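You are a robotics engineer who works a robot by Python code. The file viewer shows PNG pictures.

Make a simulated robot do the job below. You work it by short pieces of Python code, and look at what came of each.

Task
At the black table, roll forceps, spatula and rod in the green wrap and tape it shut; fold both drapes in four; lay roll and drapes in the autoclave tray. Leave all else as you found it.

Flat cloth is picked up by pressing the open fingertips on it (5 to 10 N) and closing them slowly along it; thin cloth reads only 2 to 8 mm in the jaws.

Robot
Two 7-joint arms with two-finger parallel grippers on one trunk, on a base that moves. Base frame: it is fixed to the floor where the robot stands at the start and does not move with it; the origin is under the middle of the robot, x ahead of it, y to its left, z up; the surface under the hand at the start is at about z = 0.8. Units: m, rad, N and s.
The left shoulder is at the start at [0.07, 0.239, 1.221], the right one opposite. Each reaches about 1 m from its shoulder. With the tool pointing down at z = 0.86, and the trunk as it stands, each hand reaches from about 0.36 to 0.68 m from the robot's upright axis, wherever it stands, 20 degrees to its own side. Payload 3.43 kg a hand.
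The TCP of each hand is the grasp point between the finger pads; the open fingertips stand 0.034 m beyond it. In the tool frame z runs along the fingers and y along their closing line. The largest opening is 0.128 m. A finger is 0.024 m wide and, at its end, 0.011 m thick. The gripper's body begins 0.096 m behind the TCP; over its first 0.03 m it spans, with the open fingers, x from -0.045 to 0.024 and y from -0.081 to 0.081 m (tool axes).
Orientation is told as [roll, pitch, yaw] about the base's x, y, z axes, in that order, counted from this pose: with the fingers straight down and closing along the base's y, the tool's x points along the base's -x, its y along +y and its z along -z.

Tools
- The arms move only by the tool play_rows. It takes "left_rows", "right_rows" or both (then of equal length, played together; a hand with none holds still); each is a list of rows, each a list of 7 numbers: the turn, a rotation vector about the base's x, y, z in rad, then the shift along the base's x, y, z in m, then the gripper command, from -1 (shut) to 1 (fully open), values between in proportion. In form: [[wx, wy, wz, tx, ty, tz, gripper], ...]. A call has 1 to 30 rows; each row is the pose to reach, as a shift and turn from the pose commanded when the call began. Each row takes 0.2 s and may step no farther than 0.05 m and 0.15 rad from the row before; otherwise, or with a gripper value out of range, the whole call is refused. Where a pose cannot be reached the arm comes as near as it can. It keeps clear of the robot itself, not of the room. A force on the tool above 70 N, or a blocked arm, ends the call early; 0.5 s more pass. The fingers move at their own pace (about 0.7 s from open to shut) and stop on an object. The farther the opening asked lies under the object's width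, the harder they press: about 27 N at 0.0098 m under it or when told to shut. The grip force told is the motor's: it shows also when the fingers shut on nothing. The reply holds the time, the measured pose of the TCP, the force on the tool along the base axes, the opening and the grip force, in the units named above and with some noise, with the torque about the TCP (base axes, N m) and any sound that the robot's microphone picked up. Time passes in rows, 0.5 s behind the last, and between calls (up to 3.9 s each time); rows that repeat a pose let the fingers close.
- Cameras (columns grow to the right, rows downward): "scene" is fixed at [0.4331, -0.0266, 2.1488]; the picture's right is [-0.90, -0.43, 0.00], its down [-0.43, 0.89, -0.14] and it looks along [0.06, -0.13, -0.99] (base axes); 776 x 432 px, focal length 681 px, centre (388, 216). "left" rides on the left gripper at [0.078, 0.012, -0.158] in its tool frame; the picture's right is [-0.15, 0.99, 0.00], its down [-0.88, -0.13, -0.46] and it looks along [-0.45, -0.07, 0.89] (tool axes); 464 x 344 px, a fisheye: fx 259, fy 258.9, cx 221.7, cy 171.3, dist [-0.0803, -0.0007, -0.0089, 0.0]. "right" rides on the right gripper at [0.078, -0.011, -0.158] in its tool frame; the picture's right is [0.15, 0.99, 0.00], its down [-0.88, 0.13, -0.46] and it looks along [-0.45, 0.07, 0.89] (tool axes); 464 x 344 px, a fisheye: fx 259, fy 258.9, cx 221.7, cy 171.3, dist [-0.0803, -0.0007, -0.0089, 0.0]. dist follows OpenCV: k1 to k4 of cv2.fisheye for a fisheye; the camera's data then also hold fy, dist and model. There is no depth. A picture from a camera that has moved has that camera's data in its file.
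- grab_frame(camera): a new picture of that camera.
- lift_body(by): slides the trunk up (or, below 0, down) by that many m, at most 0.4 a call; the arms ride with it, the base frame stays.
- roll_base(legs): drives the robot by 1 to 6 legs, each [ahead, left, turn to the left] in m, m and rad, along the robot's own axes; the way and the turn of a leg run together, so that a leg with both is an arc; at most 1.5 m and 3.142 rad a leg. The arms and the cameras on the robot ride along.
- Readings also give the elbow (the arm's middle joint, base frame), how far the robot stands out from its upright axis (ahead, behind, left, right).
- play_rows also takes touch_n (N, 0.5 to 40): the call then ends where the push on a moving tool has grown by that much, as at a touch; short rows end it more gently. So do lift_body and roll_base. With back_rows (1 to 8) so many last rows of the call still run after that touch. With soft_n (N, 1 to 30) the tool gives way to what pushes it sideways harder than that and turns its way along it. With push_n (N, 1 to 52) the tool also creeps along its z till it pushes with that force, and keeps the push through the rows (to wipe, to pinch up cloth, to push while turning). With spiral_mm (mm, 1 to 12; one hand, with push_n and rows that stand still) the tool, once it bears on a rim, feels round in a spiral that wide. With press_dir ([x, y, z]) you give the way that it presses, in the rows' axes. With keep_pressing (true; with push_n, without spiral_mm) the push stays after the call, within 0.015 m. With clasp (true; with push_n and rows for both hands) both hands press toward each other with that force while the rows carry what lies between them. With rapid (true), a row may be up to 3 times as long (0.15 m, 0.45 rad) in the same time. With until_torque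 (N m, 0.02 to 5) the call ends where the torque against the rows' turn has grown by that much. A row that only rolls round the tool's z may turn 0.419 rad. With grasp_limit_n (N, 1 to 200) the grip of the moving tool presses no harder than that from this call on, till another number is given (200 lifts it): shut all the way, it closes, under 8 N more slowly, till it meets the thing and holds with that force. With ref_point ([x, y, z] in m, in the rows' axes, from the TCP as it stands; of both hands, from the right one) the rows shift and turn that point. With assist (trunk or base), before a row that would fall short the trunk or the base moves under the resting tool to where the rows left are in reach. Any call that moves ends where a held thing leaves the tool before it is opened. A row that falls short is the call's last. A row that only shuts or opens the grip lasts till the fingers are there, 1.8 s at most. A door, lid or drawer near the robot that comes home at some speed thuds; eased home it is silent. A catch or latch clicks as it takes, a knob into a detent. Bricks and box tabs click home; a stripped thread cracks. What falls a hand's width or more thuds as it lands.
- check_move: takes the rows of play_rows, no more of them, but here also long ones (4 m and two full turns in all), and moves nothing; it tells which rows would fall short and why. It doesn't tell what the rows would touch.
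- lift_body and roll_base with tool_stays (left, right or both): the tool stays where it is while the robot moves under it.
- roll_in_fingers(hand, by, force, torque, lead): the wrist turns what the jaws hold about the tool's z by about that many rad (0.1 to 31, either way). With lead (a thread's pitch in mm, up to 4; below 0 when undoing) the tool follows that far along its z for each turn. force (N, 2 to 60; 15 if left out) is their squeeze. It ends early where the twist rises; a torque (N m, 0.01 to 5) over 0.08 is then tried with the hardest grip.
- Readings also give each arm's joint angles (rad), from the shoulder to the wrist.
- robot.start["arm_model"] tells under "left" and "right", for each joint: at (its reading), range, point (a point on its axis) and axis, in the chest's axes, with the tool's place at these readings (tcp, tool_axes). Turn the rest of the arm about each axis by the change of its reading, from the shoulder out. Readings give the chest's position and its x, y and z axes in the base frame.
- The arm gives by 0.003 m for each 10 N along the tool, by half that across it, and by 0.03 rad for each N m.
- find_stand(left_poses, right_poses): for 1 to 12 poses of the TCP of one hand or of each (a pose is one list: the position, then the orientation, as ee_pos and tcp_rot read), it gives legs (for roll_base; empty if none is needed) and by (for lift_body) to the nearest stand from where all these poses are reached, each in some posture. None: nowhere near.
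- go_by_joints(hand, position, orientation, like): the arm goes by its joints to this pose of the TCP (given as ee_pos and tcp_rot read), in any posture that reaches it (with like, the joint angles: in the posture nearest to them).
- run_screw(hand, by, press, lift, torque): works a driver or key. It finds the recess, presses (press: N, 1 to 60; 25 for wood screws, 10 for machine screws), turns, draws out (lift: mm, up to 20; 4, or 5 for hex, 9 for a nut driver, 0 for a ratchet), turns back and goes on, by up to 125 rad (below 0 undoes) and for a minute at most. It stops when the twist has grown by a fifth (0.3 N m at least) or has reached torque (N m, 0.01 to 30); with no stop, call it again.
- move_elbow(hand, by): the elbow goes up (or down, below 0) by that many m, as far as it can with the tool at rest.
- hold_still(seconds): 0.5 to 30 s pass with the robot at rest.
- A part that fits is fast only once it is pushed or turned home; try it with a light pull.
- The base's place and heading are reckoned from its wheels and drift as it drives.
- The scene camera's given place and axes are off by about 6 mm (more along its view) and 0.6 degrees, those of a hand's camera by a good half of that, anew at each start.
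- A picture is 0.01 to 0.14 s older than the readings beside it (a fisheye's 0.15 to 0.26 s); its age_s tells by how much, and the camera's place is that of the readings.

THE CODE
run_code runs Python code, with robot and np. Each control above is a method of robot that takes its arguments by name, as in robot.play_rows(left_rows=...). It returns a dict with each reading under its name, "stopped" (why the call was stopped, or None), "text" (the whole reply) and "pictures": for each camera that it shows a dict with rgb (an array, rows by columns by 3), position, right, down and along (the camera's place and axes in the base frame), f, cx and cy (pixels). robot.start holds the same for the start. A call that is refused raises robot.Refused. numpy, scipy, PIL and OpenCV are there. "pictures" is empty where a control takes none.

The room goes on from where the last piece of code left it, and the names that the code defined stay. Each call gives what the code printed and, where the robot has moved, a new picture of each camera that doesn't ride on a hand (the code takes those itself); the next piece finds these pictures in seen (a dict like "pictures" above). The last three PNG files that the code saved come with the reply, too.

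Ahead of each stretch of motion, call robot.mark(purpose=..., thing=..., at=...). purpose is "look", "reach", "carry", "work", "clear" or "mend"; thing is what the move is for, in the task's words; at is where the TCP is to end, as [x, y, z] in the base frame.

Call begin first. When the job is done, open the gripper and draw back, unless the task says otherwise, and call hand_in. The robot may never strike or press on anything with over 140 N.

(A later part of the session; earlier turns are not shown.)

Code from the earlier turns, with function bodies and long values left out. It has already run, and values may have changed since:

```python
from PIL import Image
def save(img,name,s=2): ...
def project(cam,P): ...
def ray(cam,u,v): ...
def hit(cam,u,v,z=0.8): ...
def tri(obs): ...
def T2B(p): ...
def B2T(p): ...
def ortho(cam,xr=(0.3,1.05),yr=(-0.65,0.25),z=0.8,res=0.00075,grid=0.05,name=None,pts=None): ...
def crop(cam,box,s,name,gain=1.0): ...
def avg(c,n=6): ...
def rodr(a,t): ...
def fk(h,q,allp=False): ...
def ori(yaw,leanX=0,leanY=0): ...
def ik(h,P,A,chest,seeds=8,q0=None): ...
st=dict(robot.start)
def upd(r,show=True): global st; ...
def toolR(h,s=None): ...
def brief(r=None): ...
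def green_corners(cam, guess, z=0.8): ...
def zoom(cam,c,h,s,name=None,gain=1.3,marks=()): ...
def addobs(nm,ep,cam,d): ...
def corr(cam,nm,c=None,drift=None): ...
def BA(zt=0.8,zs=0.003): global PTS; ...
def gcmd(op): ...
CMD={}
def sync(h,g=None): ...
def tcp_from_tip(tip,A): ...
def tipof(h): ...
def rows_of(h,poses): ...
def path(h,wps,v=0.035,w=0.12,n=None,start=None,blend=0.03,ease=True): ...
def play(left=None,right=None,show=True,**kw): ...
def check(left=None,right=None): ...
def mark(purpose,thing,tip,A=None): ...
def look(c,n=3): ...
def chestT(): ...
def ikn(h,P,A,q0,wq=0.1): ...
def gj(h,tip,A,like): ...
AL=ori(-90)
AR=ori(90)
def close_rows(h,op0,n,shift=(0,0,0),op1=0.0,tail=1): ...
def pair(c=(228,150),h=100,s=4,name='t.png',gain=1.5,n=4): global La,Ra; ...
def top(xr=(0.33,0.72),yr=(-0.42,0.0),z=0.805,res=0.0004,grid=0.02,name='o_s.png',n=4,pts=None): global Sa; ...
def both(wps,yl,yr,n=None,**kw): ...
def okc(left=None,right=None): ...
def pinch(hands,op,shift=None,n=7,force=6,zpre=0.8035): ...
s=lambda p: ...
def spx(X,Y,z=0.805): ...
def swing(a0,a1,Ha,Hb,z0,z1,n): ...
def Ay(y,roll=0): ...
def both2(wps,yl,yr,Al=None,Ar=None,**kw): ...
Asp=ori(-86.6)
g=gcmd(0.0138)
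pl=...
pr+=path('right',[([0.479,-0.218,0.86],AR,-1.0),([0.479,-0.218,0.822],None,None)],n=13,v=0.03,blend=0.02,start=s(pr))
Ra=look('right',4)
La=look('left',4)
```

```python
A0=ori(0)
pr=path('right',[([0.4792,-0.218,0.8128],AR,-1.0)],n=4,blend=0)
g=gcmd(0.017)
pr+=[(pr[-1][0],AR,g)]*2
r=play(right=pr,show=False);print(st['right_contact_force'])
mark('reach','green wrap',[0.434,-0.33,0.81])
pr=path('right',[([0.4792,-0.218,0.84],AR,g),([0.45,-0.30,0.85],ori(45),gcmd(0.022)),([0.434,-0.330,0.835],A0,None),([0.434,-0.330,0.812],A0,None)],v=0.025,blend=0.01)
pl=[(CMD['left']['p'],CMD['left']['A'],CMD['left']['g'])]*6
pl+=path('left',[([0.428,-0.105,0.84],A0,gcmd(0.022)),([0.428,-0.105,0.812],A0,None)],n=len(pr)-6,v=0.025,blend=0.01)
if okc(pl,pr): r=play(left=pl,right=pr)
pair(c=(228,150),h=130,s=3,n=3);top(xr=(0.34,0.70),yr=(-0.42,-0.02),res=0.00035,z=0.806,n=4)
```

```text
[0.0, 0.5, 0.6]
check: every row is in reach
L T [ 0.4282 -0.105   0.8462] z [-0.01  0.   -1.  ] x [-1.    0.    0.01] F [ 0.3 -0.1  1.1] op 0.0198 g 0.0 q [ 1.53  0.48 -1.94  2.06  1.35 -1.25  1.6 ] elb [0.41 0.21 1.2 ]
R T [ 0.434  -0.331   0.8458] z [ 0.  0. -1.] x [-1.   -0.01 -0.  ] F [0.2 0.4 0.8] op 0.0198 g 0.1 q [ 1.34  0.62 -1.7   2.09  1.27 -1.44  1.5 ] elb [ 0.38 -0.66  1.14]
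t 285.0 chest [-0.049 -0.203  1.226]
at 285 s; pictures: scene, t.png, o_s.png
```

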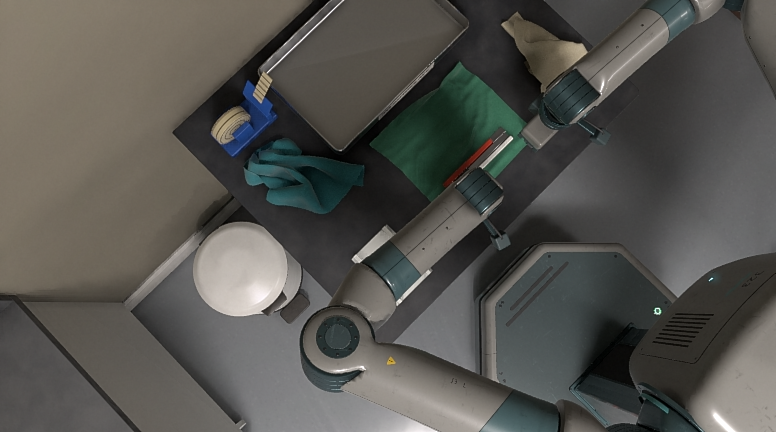

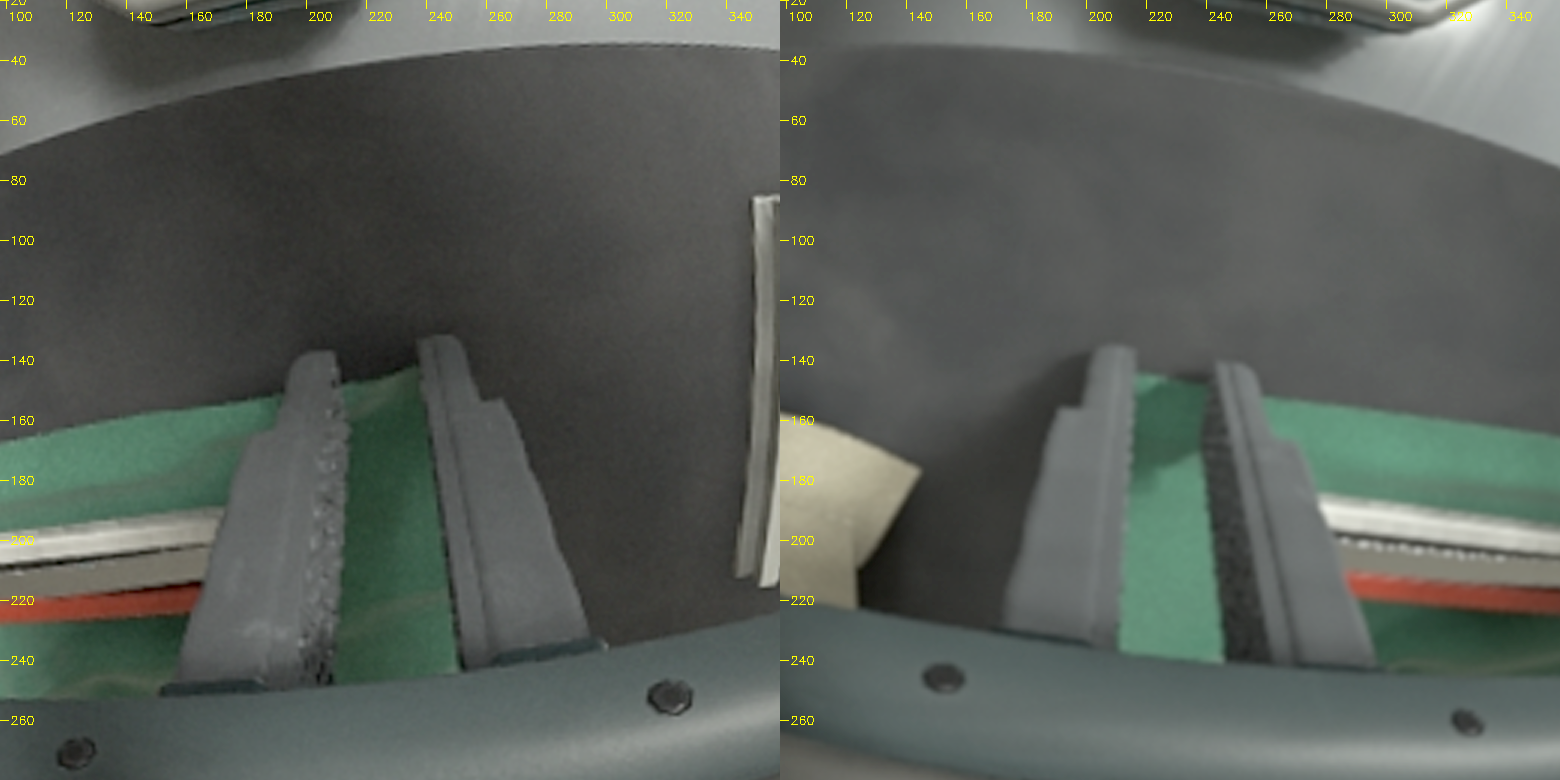

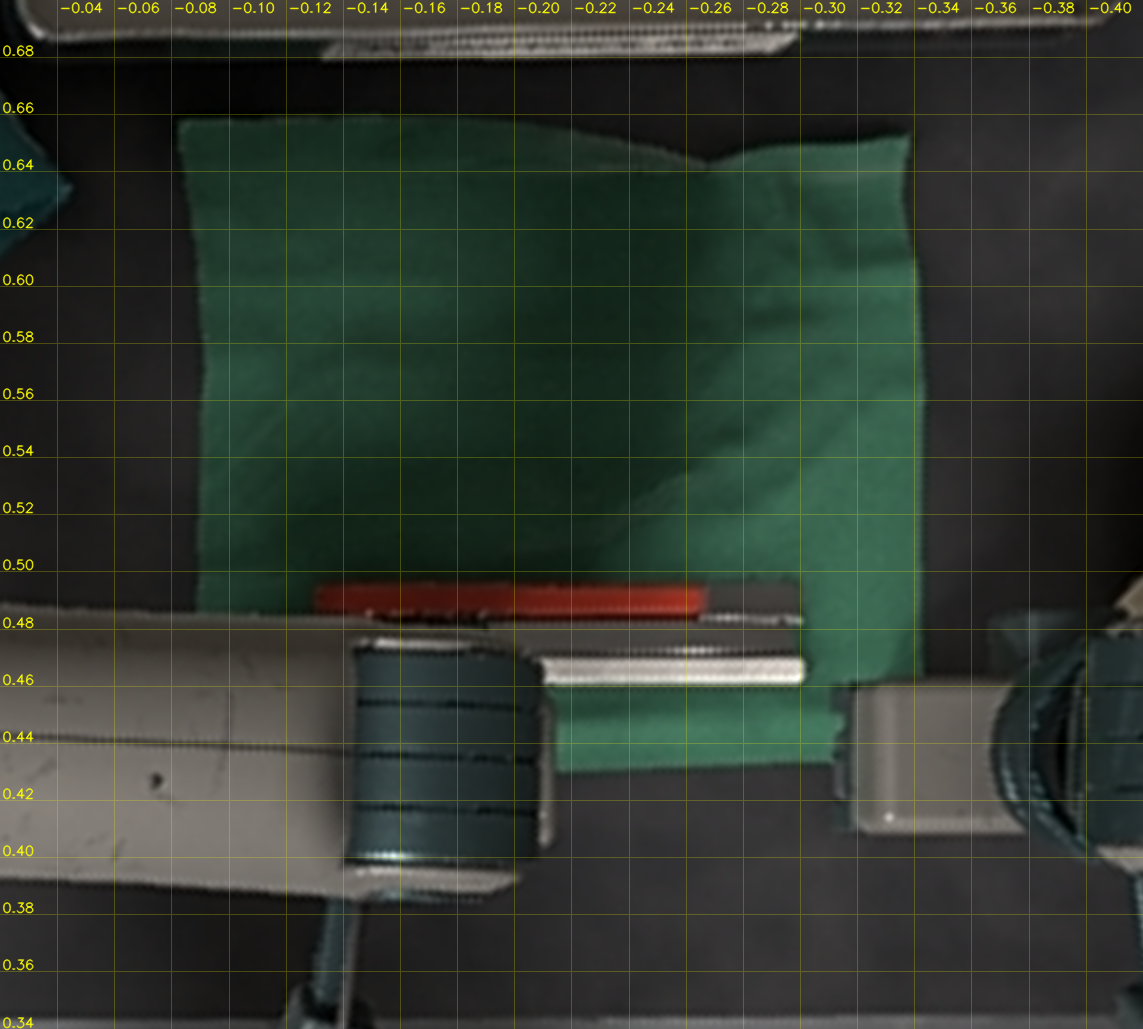

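```python
mark('work','green wrap',[0.428,-0.115,0.801])
r=pinch(['left','right'],0.0225,dict(left=(0,-0.0095,0),right=(0,0.0095,0)),force=5,zpre=0.805)
pair(c=(228,160),h=80,s=5,n=3)
```

```text
pressed {'left': (array([ 0.4277, -0.1045,  0.8011]), [0.1, 0.0, 7.8]), 'right': (array([ 0.4339, -0.3298,  0.8012]), [0.3, 1.0, 5.5])}
L T [ 0.4278 -0.1133  0.835 ] z [ 0.  0. -1.] x [-1.  0. -0.] F [-0.1  1.4  7.5] op 0.0019 g 26.8 q [ 1.5   0.46 -1.94  2.04  1.32 -1.25  1.62] elb [0.41 0.2  1.19]
R T [ 0.4338 -0.3214  0.8352] z [ 0.  0. -1.] x [-1. -0. -0.] F [-0.2 -0.6  5.3] op 0.0019 g 20.8 q [ 1.31  0.6  -1.7   2.06  1.25 -1.44  1.51] elb [ 0.38 -0.65  1.13]
t 288.3 chest [-0.05  -0.203  1.227]
at 288 s; pictures: scene, t.png
```

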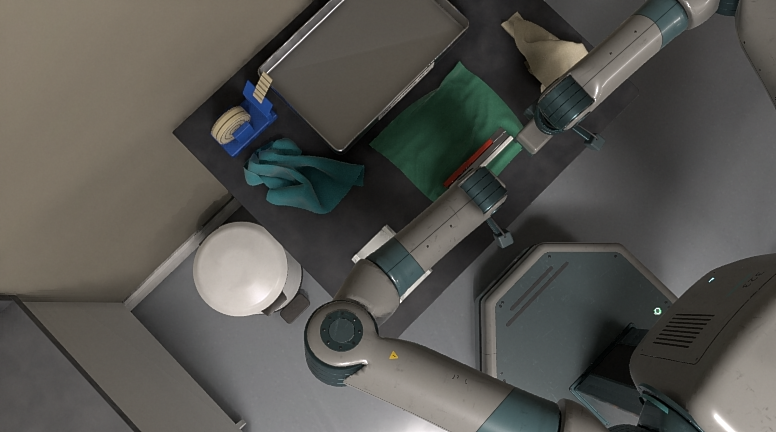

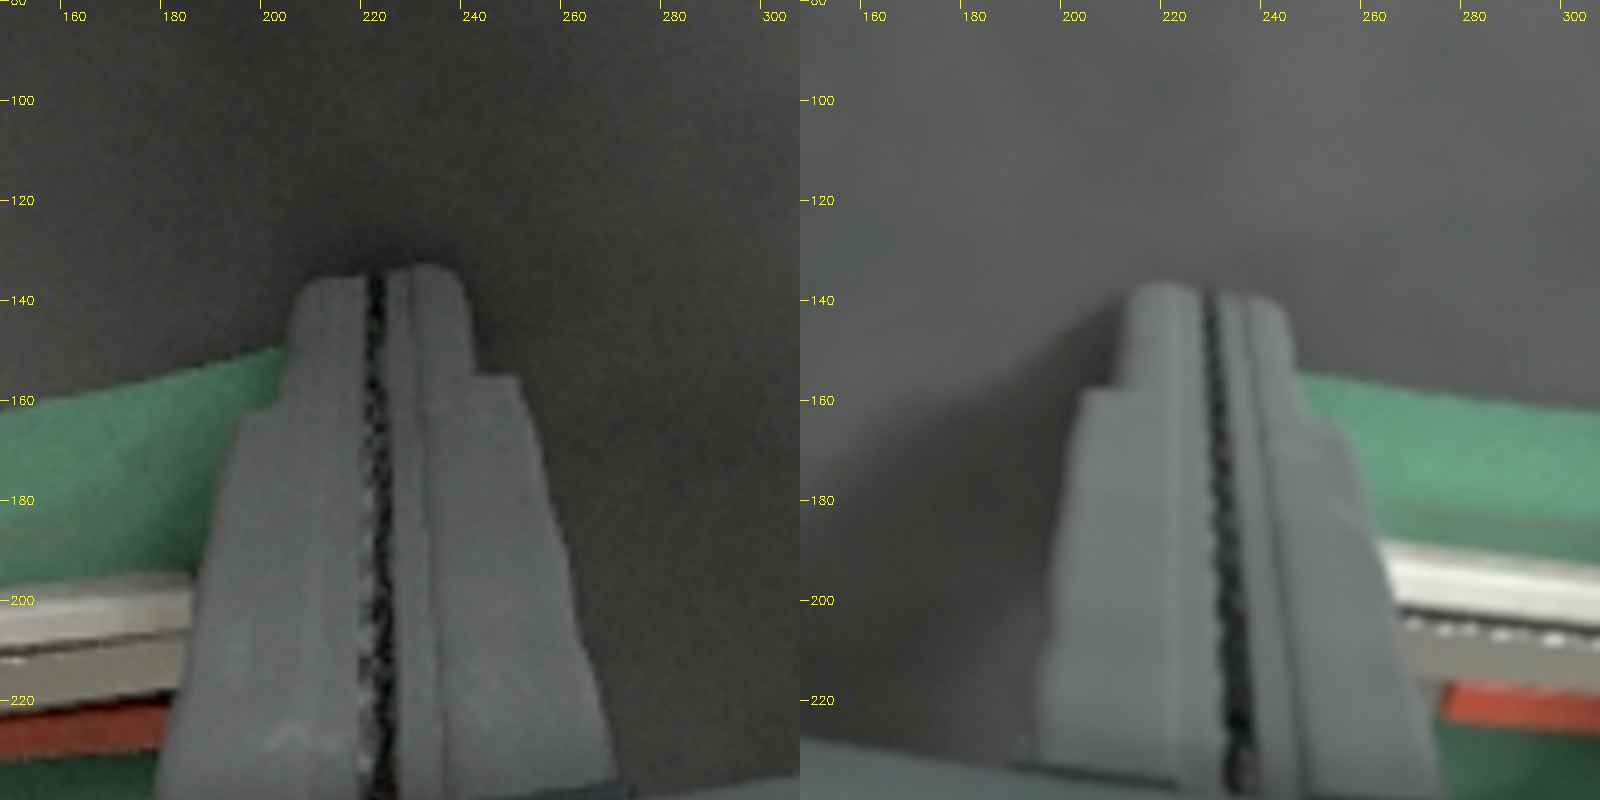

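```python
mark('work','green wrap',[0.486,-0.114,0.818])
def arcL(wps,dx,y,yaw=0): return [([x+dx,y,z],ori(yaw,a),-1.0) for x,z,a in wps]
W=[(0.434,0.818,8),(0.447,0.833,20),(0.468,0.834,33),(0.487,0.820,42)]
pl=path('left',arcL(W,-0.002,-0.1140),v=0.008,w=0.08,blend=0.006);pr=path('right',arcL(W,0.002,-0.3210),n=len(pl),v=0.008,w=0.08,blend=0.006)
if okc(pl,pr): r=play(left=pl,right=pr)
pair(c=(228,160),h=130,s=3,n=3);top(xr=(0.38,0.62),yr=(-0.38,-0.05),res=0.0003,z=0.81,n=4)
```

```text
check: every row is in reach
L T [ 0.5081 -0.1147  0.8451] z [-0.67 -0.   -0.74] x [-0.74 -0.    0.67] F [ 1.  -0.8 -0.5] op 0.0019 g 26.8 q [ 1.38  0.22 -1.82  1.06  2.09 -1.73  0.81] elb [0.43 0.1  1.14]
R T [ 0.5117 -0.3201  0.8448] z [-0.67 -0.   -0.74] x [-0.74  0.    0.67] F [0.2 0.5 0.9] op 0.0015 g 20.7 q [ 1.29  0.31 -1.61  1.1   1.91 -1.84  0.84] elb [ 0.42 -0.54  1.11]
t 291.6 chest [-0.048 -0.203  1.226]
at 292 s; pictures: scene, t.png, o_s.png
```

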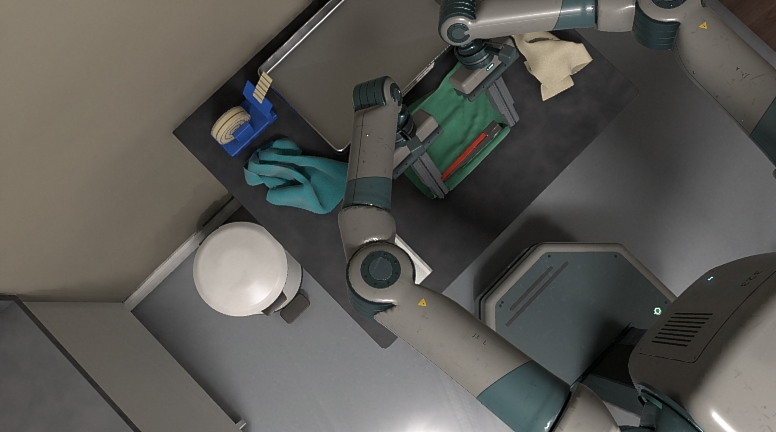

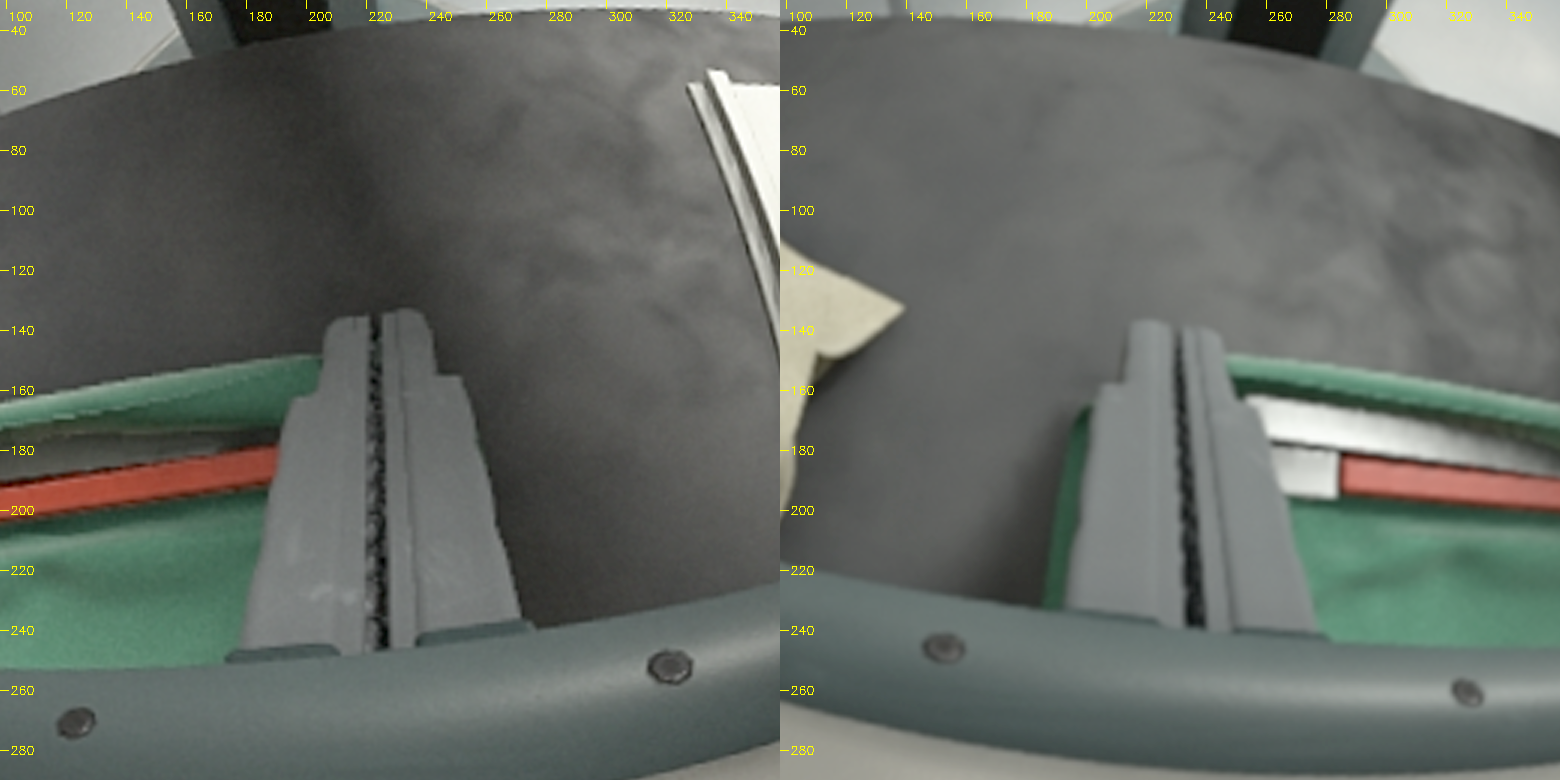

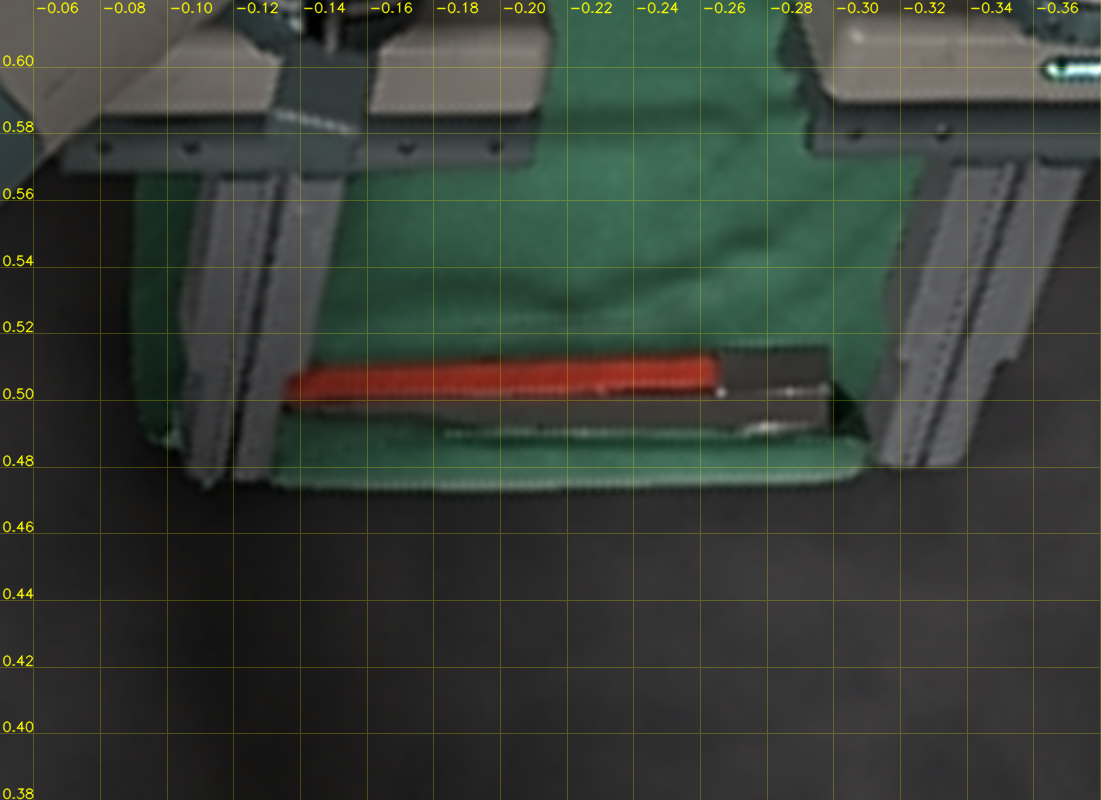

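```python
mark('clear','green wrap',[0.50,-0.11,0.86])
g=gcmd(0.014)
cl,cr=CMD['left'],CMD['right']
pl=[(cl['p']+[0,0.002,0],cl['A'],g)]*2;pr=[(cr['p']+[0,-0.002,0],cr['A'],g)]*2
pl+=path('left',[([0.51,-0.11,0.85],ori(0,38),g)],n=4,ease=False,blend=0,start=s(pl));pr+=path('right',[([0.514,-0.325,0.85],ori(0,38),g)],n=4,ease=False,blend=0,start=s(pr))
r=play(left=pl,right=pr,show=False)
mark('reach','green wrap',[0.655,-0.10,0.83])
pl=path('left',[([0.60,-0.10,0.86],ori(0,10),gcmd(0.0225)),([0.65,-0.10,0.84],A0,None)],v=0.025,blend=0.015)
pr=path('right',[([0.60,-0.322,0.86],ori(0,10),gcmd(0.0225)),([0.647,-0.322,0.84],A0,None)],n=len(pl),v=0.025,blend=0.015)
if okc(pl,pr): r=play(left=pl,right=pr)
La=look('left',3);Ra=look('right',3)
Image.fromarray(np.hstack([ortho(La,(0.58,0.70),(-0.17,-0.05),0.803,0.0002,grid=0.01),ortho(Ra,(0.58,0.70),(-0.38,-0.26),0.803,0.0002,grid=0.01)])).save('t.png')
top(xr=(0.38,0.70),yr=(-0.38,-0.05),res=0.0003,z=0.808,n=4)
```

```text
check: every row is in reach
L T [ 0.6506 -0.1003  0.8734] z [-0.01  0.   -1.  ] x [-1.   -0.    0.01] F [0.  0.2 0.4] op 0.0209 g 0.1 q [ 1.55  0.31 -1.87  1.27  1.65 -1.28  0.94] elb [0.43 0.14 1.21]
R T [ 0.6471 -0.321   0.8738] z [-0. -0. -1.] x [-1. -0.  0.] F [0.1 0.1 0.3] op 0.0205 g 0.0 q [ 1.44  0.39 -1.64  1.33  1.48 -1.42  0.95] elb [ 0.42 -0.57  1.17]
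t 295.3 chest [-0.048 -0.202  1.224]
at 295 s; pictures: scene, t.png, o_s.png
```

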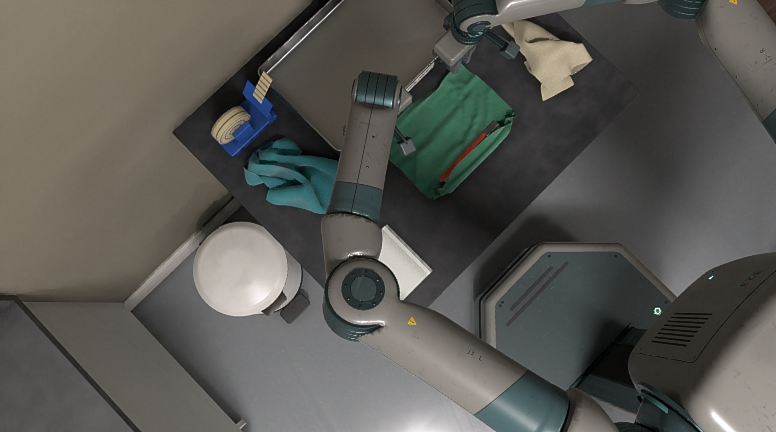

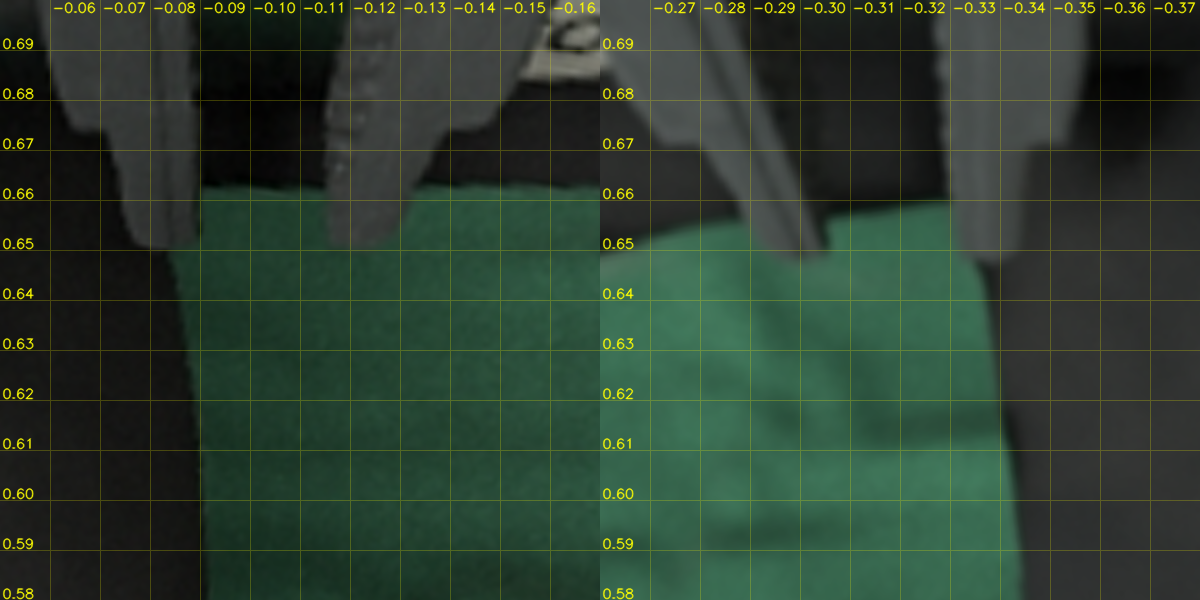

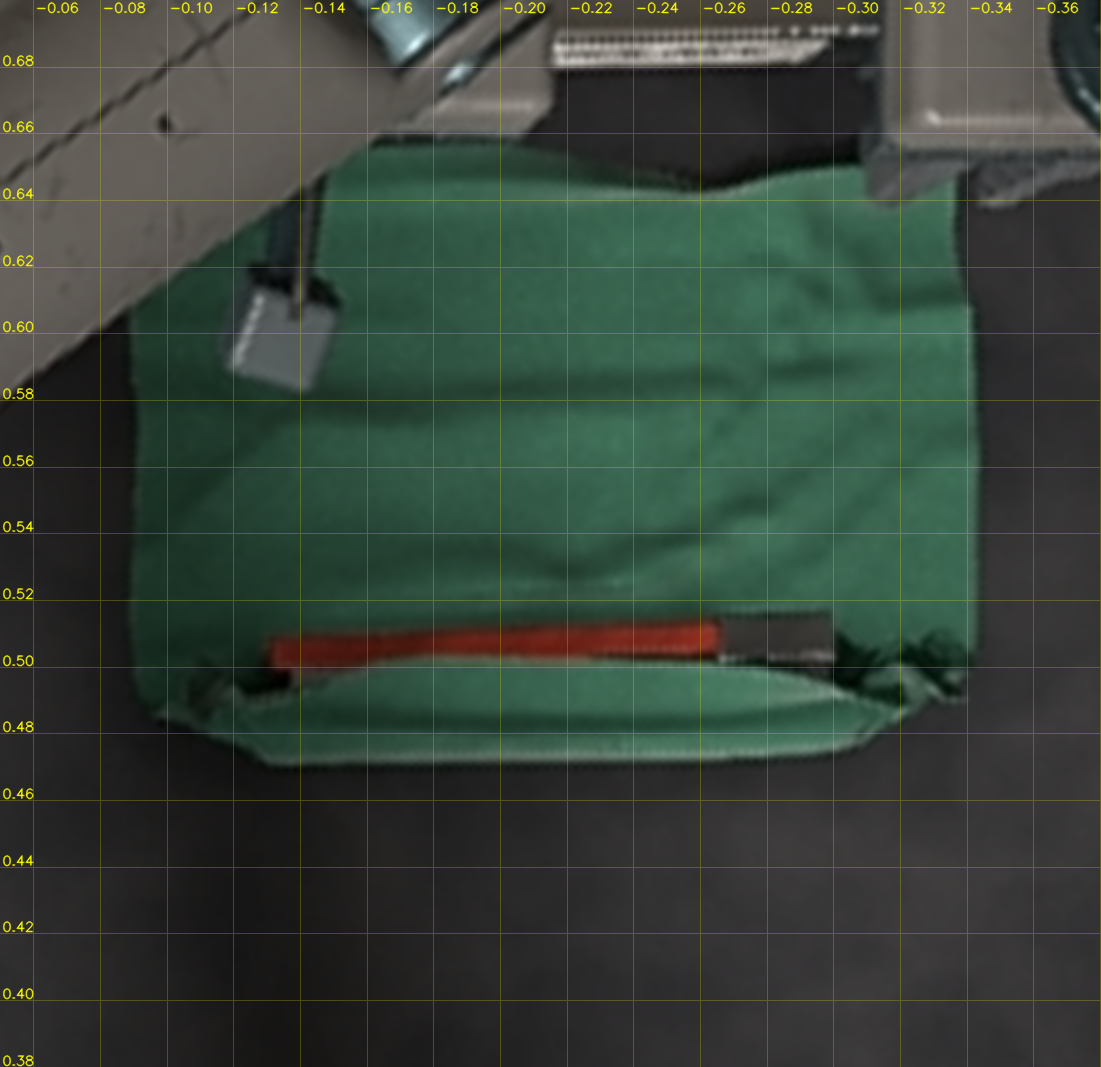

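```python
brief()
top((0.33,0.97),(-0.58,0.2))
pair((0.62,-0.21,0.805),0.2,2)
import inspect
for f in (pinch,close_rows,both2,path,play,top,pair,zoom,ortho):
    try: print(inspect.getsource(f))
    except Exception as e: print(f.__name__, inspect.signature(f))
```

```text
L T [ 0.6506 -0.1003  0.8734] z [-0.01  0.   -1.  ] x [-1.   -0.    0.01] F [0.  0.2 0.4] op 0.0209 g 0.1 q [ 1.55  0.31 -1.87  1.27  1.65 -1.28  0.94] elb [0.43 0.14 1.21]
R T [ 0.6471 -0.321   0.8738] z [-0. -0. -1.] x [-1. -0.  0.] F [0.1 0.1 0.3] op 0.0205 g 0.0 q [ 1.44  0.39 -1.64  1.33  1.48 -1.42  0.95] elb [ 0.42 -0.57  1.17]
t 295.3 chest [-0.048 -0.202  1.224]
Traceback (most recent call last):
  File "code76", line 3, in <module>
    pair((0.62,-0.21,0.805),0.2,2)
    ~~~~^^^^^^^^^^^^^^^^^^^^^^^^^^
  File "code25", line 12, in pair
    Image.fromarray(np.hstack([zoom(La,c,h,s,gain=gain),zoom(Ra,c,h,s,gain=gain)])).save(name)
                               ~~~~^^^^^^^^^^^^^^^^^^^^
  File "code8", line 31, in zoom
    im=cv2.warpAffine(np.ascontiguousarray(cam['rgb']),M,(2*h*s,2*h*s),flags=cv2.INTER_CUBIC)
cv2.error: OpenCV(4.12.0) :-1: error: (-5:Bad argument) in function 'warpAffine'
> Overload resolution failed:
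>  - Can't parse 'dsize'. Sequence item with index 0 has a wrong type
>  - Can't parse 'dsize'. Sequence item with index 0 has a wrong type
at 295 s; pictures: o_s.png
```

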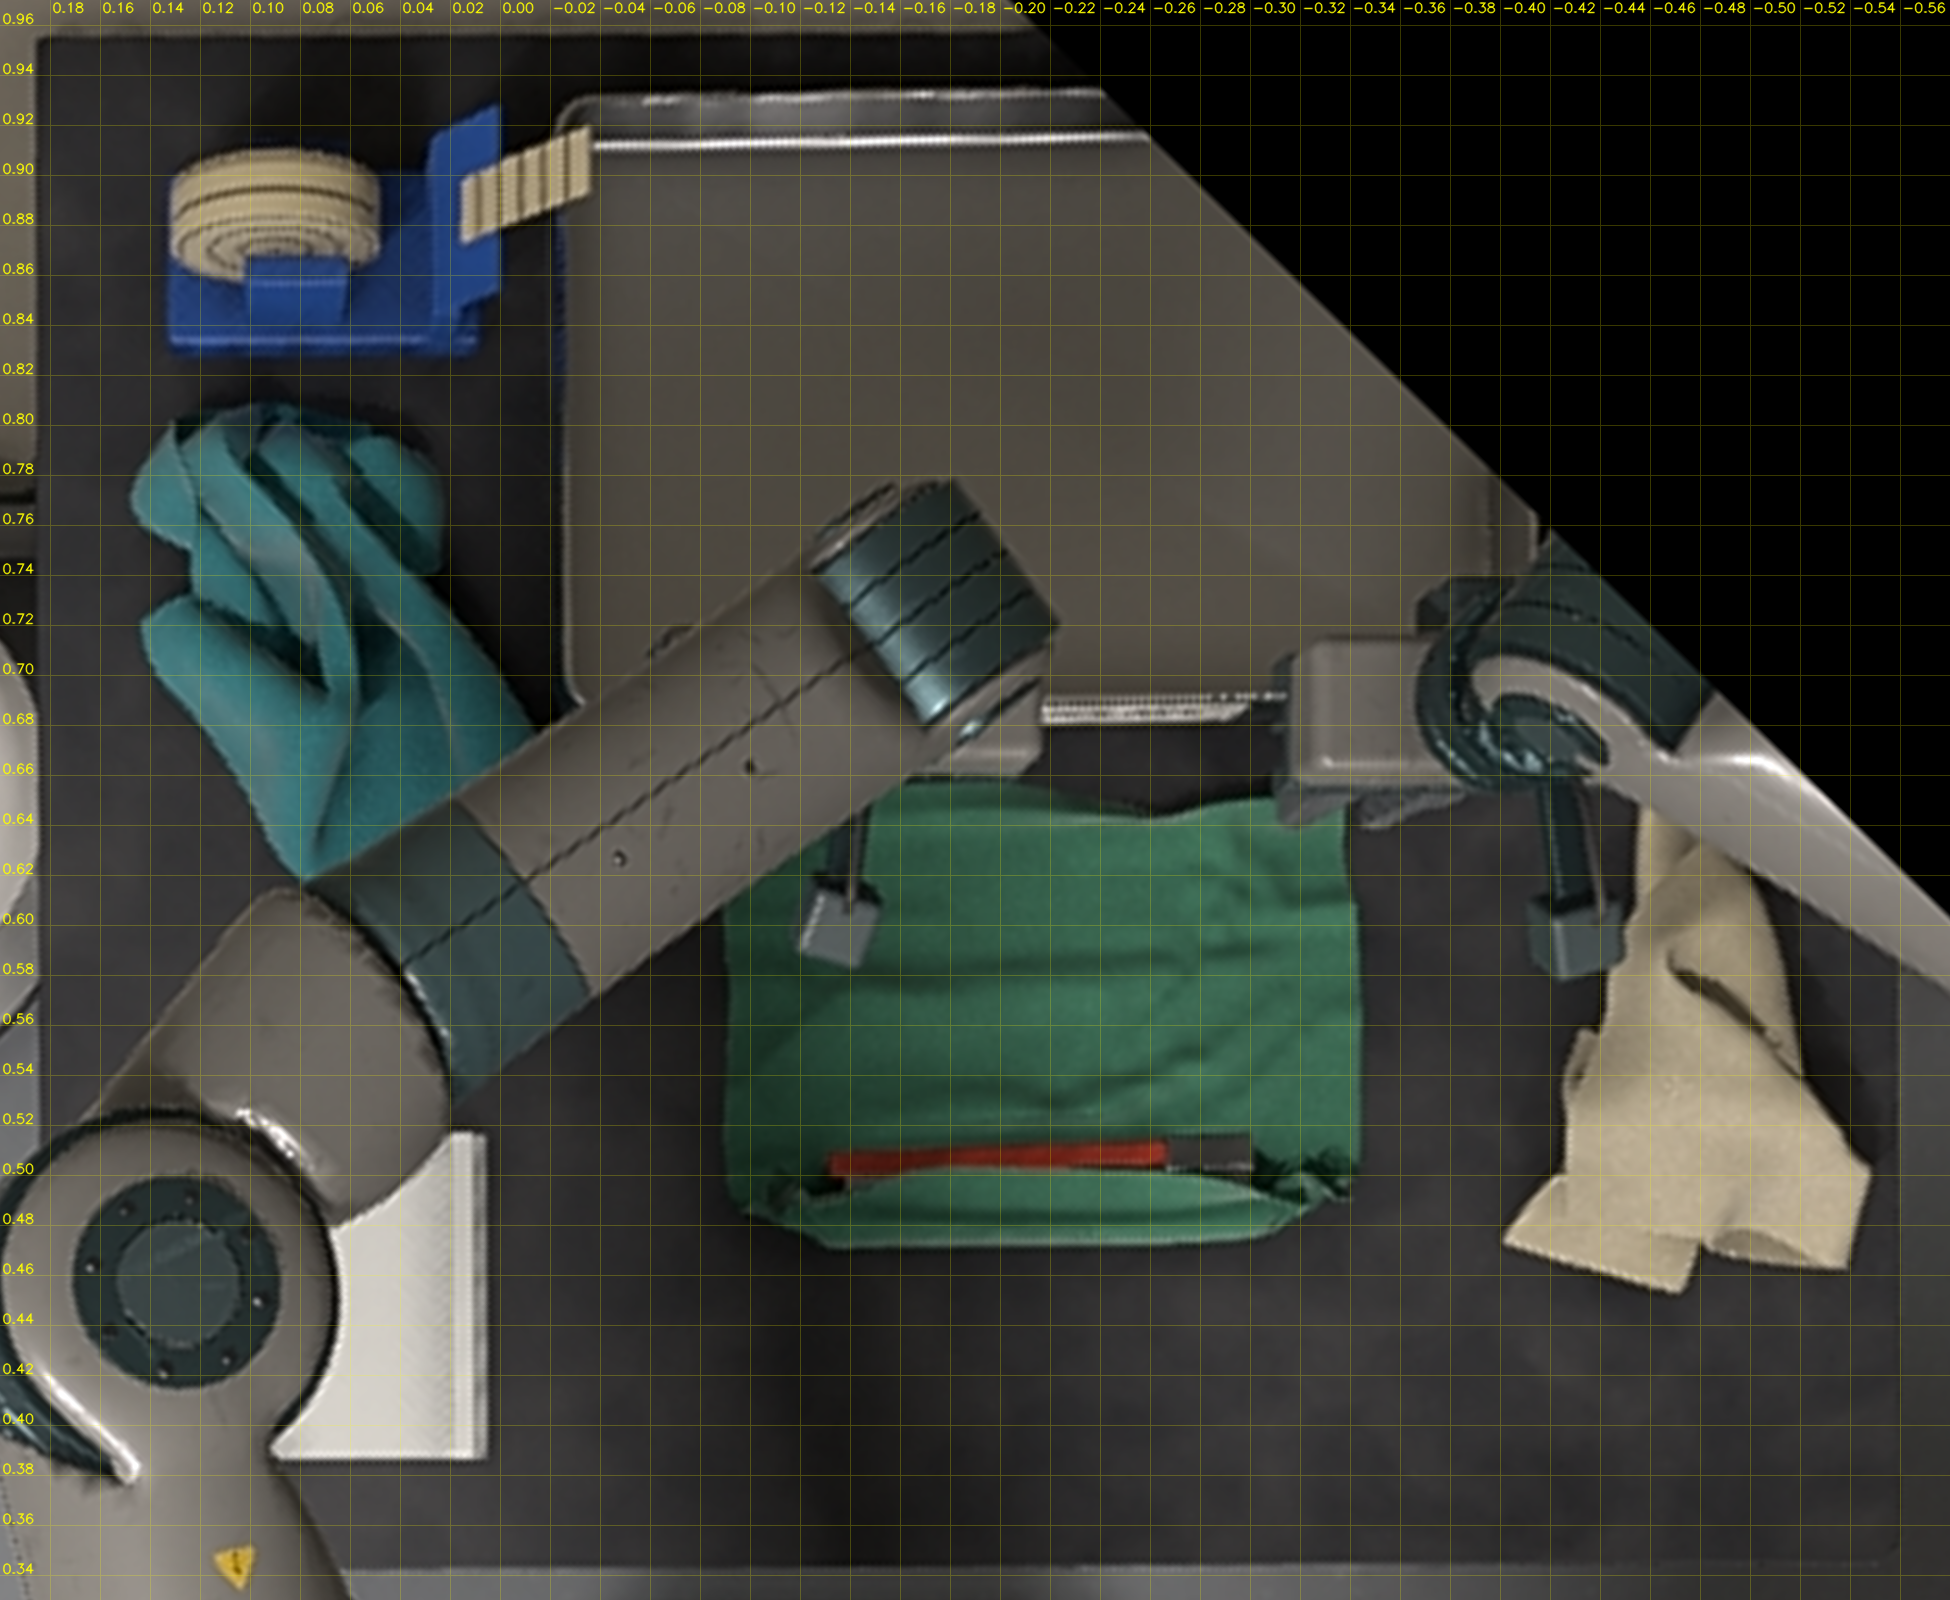

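```python
pair((226,172),170,3)
```

```text
at 295 s; pictures: none, as the robot has not moved
```

```python
import os
print(os.getcwd(), os.path.getmtime('t.png'))
pair((226,172),170,3,name='t2.png')
print(os.listdir('.'))
```

```text
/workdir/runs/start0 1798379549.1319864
['now.json', '.link', 'r.png', 't.png', '.new', '.mark', 'c2.png', 'scene.png', '.shown', 'l.png', 't2.png', 'o_s.png', 'printed.txt', 'c1.png', 'o_r.png', 'c3.png', 'left.png', 'pics', 'o_l.png', 'right.png']
at 295 s; pictures: none, as the robot has not moved
```

```python
pair((226,172),160,3,name='t.png')
```

```text
at 295 s; pictures: t.png
```

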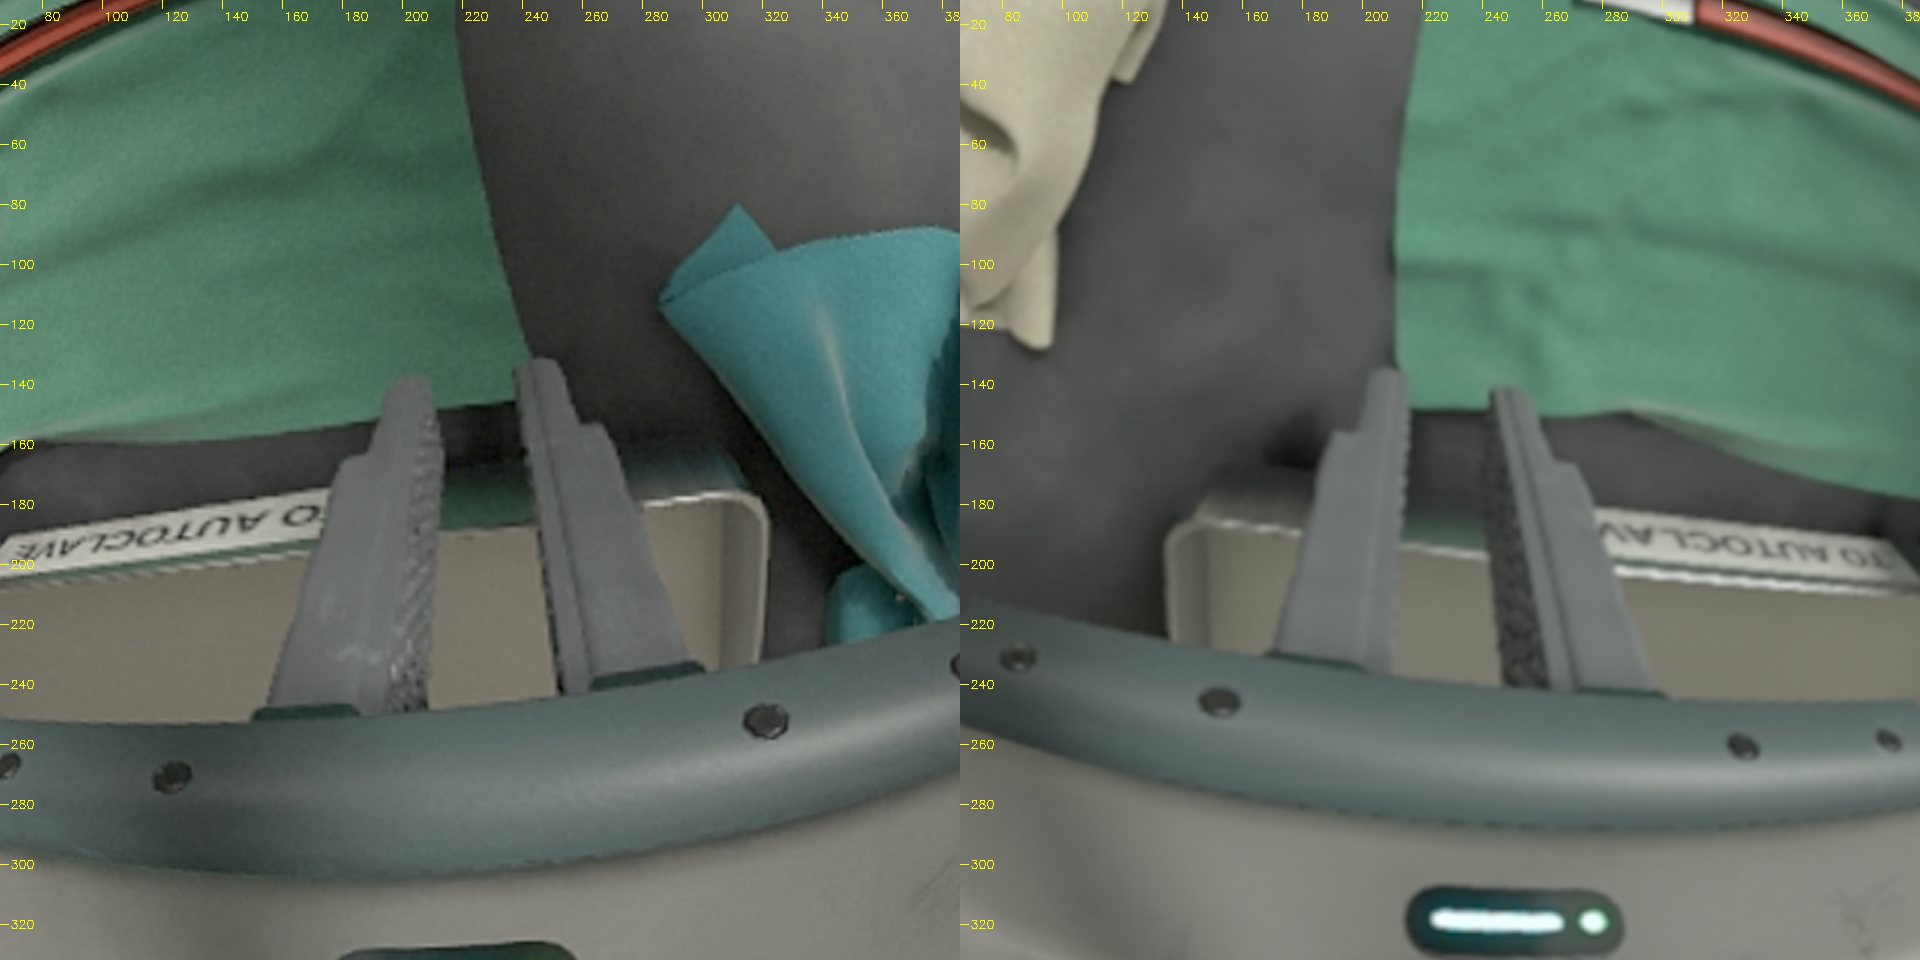

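```python
for nm,cam,pts in (('L',La,[(243,131),(235,146),(212,148),(170,153),(232,90),(218,20)]),('R',Ra,[(212,133),(216,148),(240,149),(270,150),(211,90),(218,20)])):
    print(nm,[B2T(hit(cam,u,v,0.803)).round(4)[:2] for u,v in pts])
print(CMD)
```

```text
L [array([ 0.6497, -0.0838]), array([ 0.6632, -0.0929]), array([ 0.6621, -0.1142]), array([ 0.661 , -0.1545]), array([ 0.6108, -0.0885]), array([ 0.5456, -0.091 ])]
R [array([ 0.6455, -0.3355]), array([ 0.66  , -0.3297]), array([ 0.6575, -0.3068]), array([ 0.6538, -0.2777]), array([ 0.605 , -0.3422]), array([ 0.5387, -0.3459])]
{'left': {'p': array([ 0.65 , -0.1  ,  0.874]), 'A': array([[-1.,  0.,  0.],
       [ 0.,  1.,  0.],
       [ 0.,  0., -1.]]), 'g': -0.6484375}, 'right': {'p': array([ 0.647, -0.322,  0.874]), 'A': array([[-1.,  0.,  0.],
       [ 0.,  1.,  0.],
       [ 0.,  0., -1.]]), 'g': -0.6484375}}
at 295 s; pictures: none, as the robot has not moved
```

```python
mark('reach','green wrap',[0.66,-0.1005,0.801],A0)
pl=path('left',[([0.660,-0.1005,0.81],A0,gcmd(0.0225))],v=0.015,n=4)
pr=path('right',[([0.657,-0.318,0.81],A0,gcmd(0.0225))],v=0.015,n=4)
play(left=pl,right=pr,show=False)
pinch(['left','right'],0.0225,shift={'left':(0,-0.0095,0),'right':(0,0.0095,0)},force=5)
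pair((226,140),70,6)
```

```text
pressed {'left': (array([ 0.6606, -0.1013,  0.801 ]), [0.1, 1.4, 7.0]), 'right': (array([ 0.6572, -0.3172,  0.8016]), [-0.1, -0.1, 6.8])}
L T [ 0.661  -0.11    0.8351] z [-0. -0. -1.] x [-1. -0.  0.] F [0.2 1.6 5.6] op 0.0015 g 27.2 q [ 1.48  0.26 -1.86  1.16  1.62 -1.25  0.9 ] elb [0.43 0.12 1.18]
R T [ 0.6575 -0.3086  0.8357] z [-0. -0. -1.] x [-1. -0.  0.] F [-0.5 -0.8  4.8] op 0.0049 g 4.0 q [ 1.38  0.34 -1.64  1.22  1.44 -1.38  0.91] elb [ 0.43 -0.55  1.14]
t 299.7 chest [-0.049 -0.202  1.224]
at 300 s; pictures: scene, t.png
```

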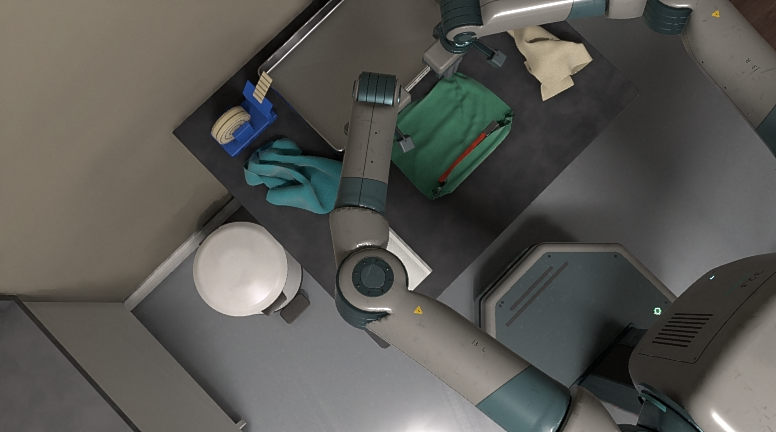

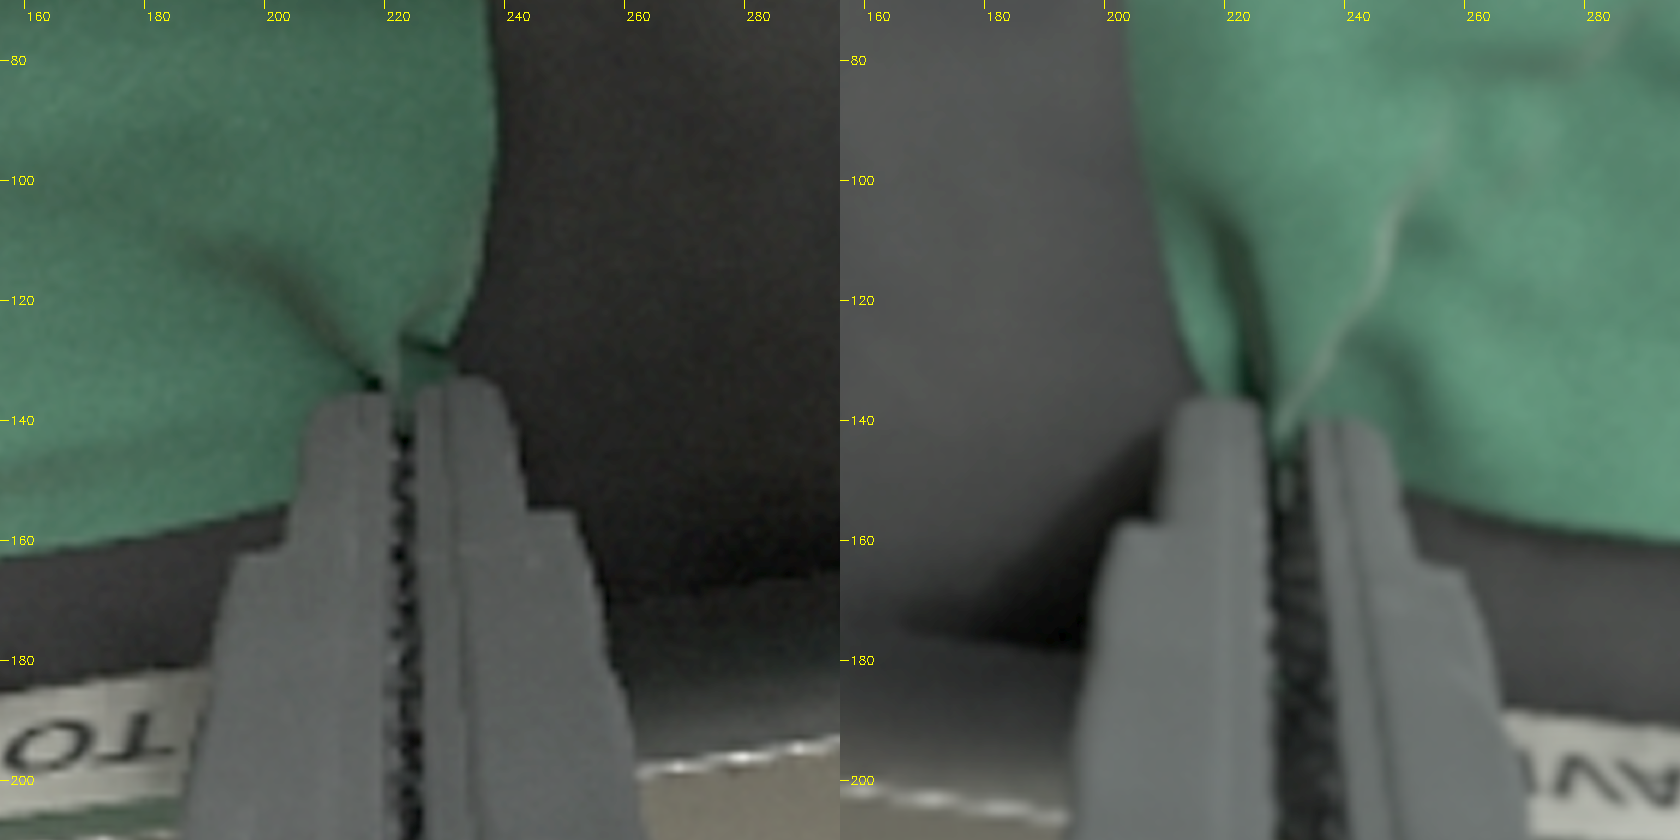

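```python
pl,pr=both2([(0.655,0.815,-1),(0.622,0.862,-1),(0.58,0.895,-1),(0.524,0.91,-1),(0.468,0.902,-1),(0.432,0.868,-1),(0.413,0.835,-1)],-0.109,-0.310,A0,A0,v=0.022,blend=0.02)
print(len(pl),okc(pl,pr))
mark('work','green wrap',[0.413,-0.109,0.835],A0)
play(left=[pl[0]]+pl,right=[pr[0]]+pr)
pair((226,172),160,3)
top()
```

```text
check: every row is in reach
19 True
L T [ 0.412  -0.1092  0.8678] z [-0. -0. -1.] x [-1. -0.  0.] F [0.5 0.1 0.7] op 0.0015 g 27.1 q [ 1.57  0.48 -1.94  2.13  1.37 -1.26  1.67] elb [0.41 0.21 1.22]
R T [ 0.4128 -0.3091  0.868 ] z [-0.  0. -1.] x [-1. -0.  0.] F [0.4 0.7 0.4] op 0.0015 g 26.7 q [ 1.37  0.58 -1.69  2.15  1.3  -1.47  1.61] elb [ 0.39 -0.65  1.15]
t 304.1 chest [-0.049 -0.203  1.226]
at 304 s; pictures: scene, t.png, o_s.png
```

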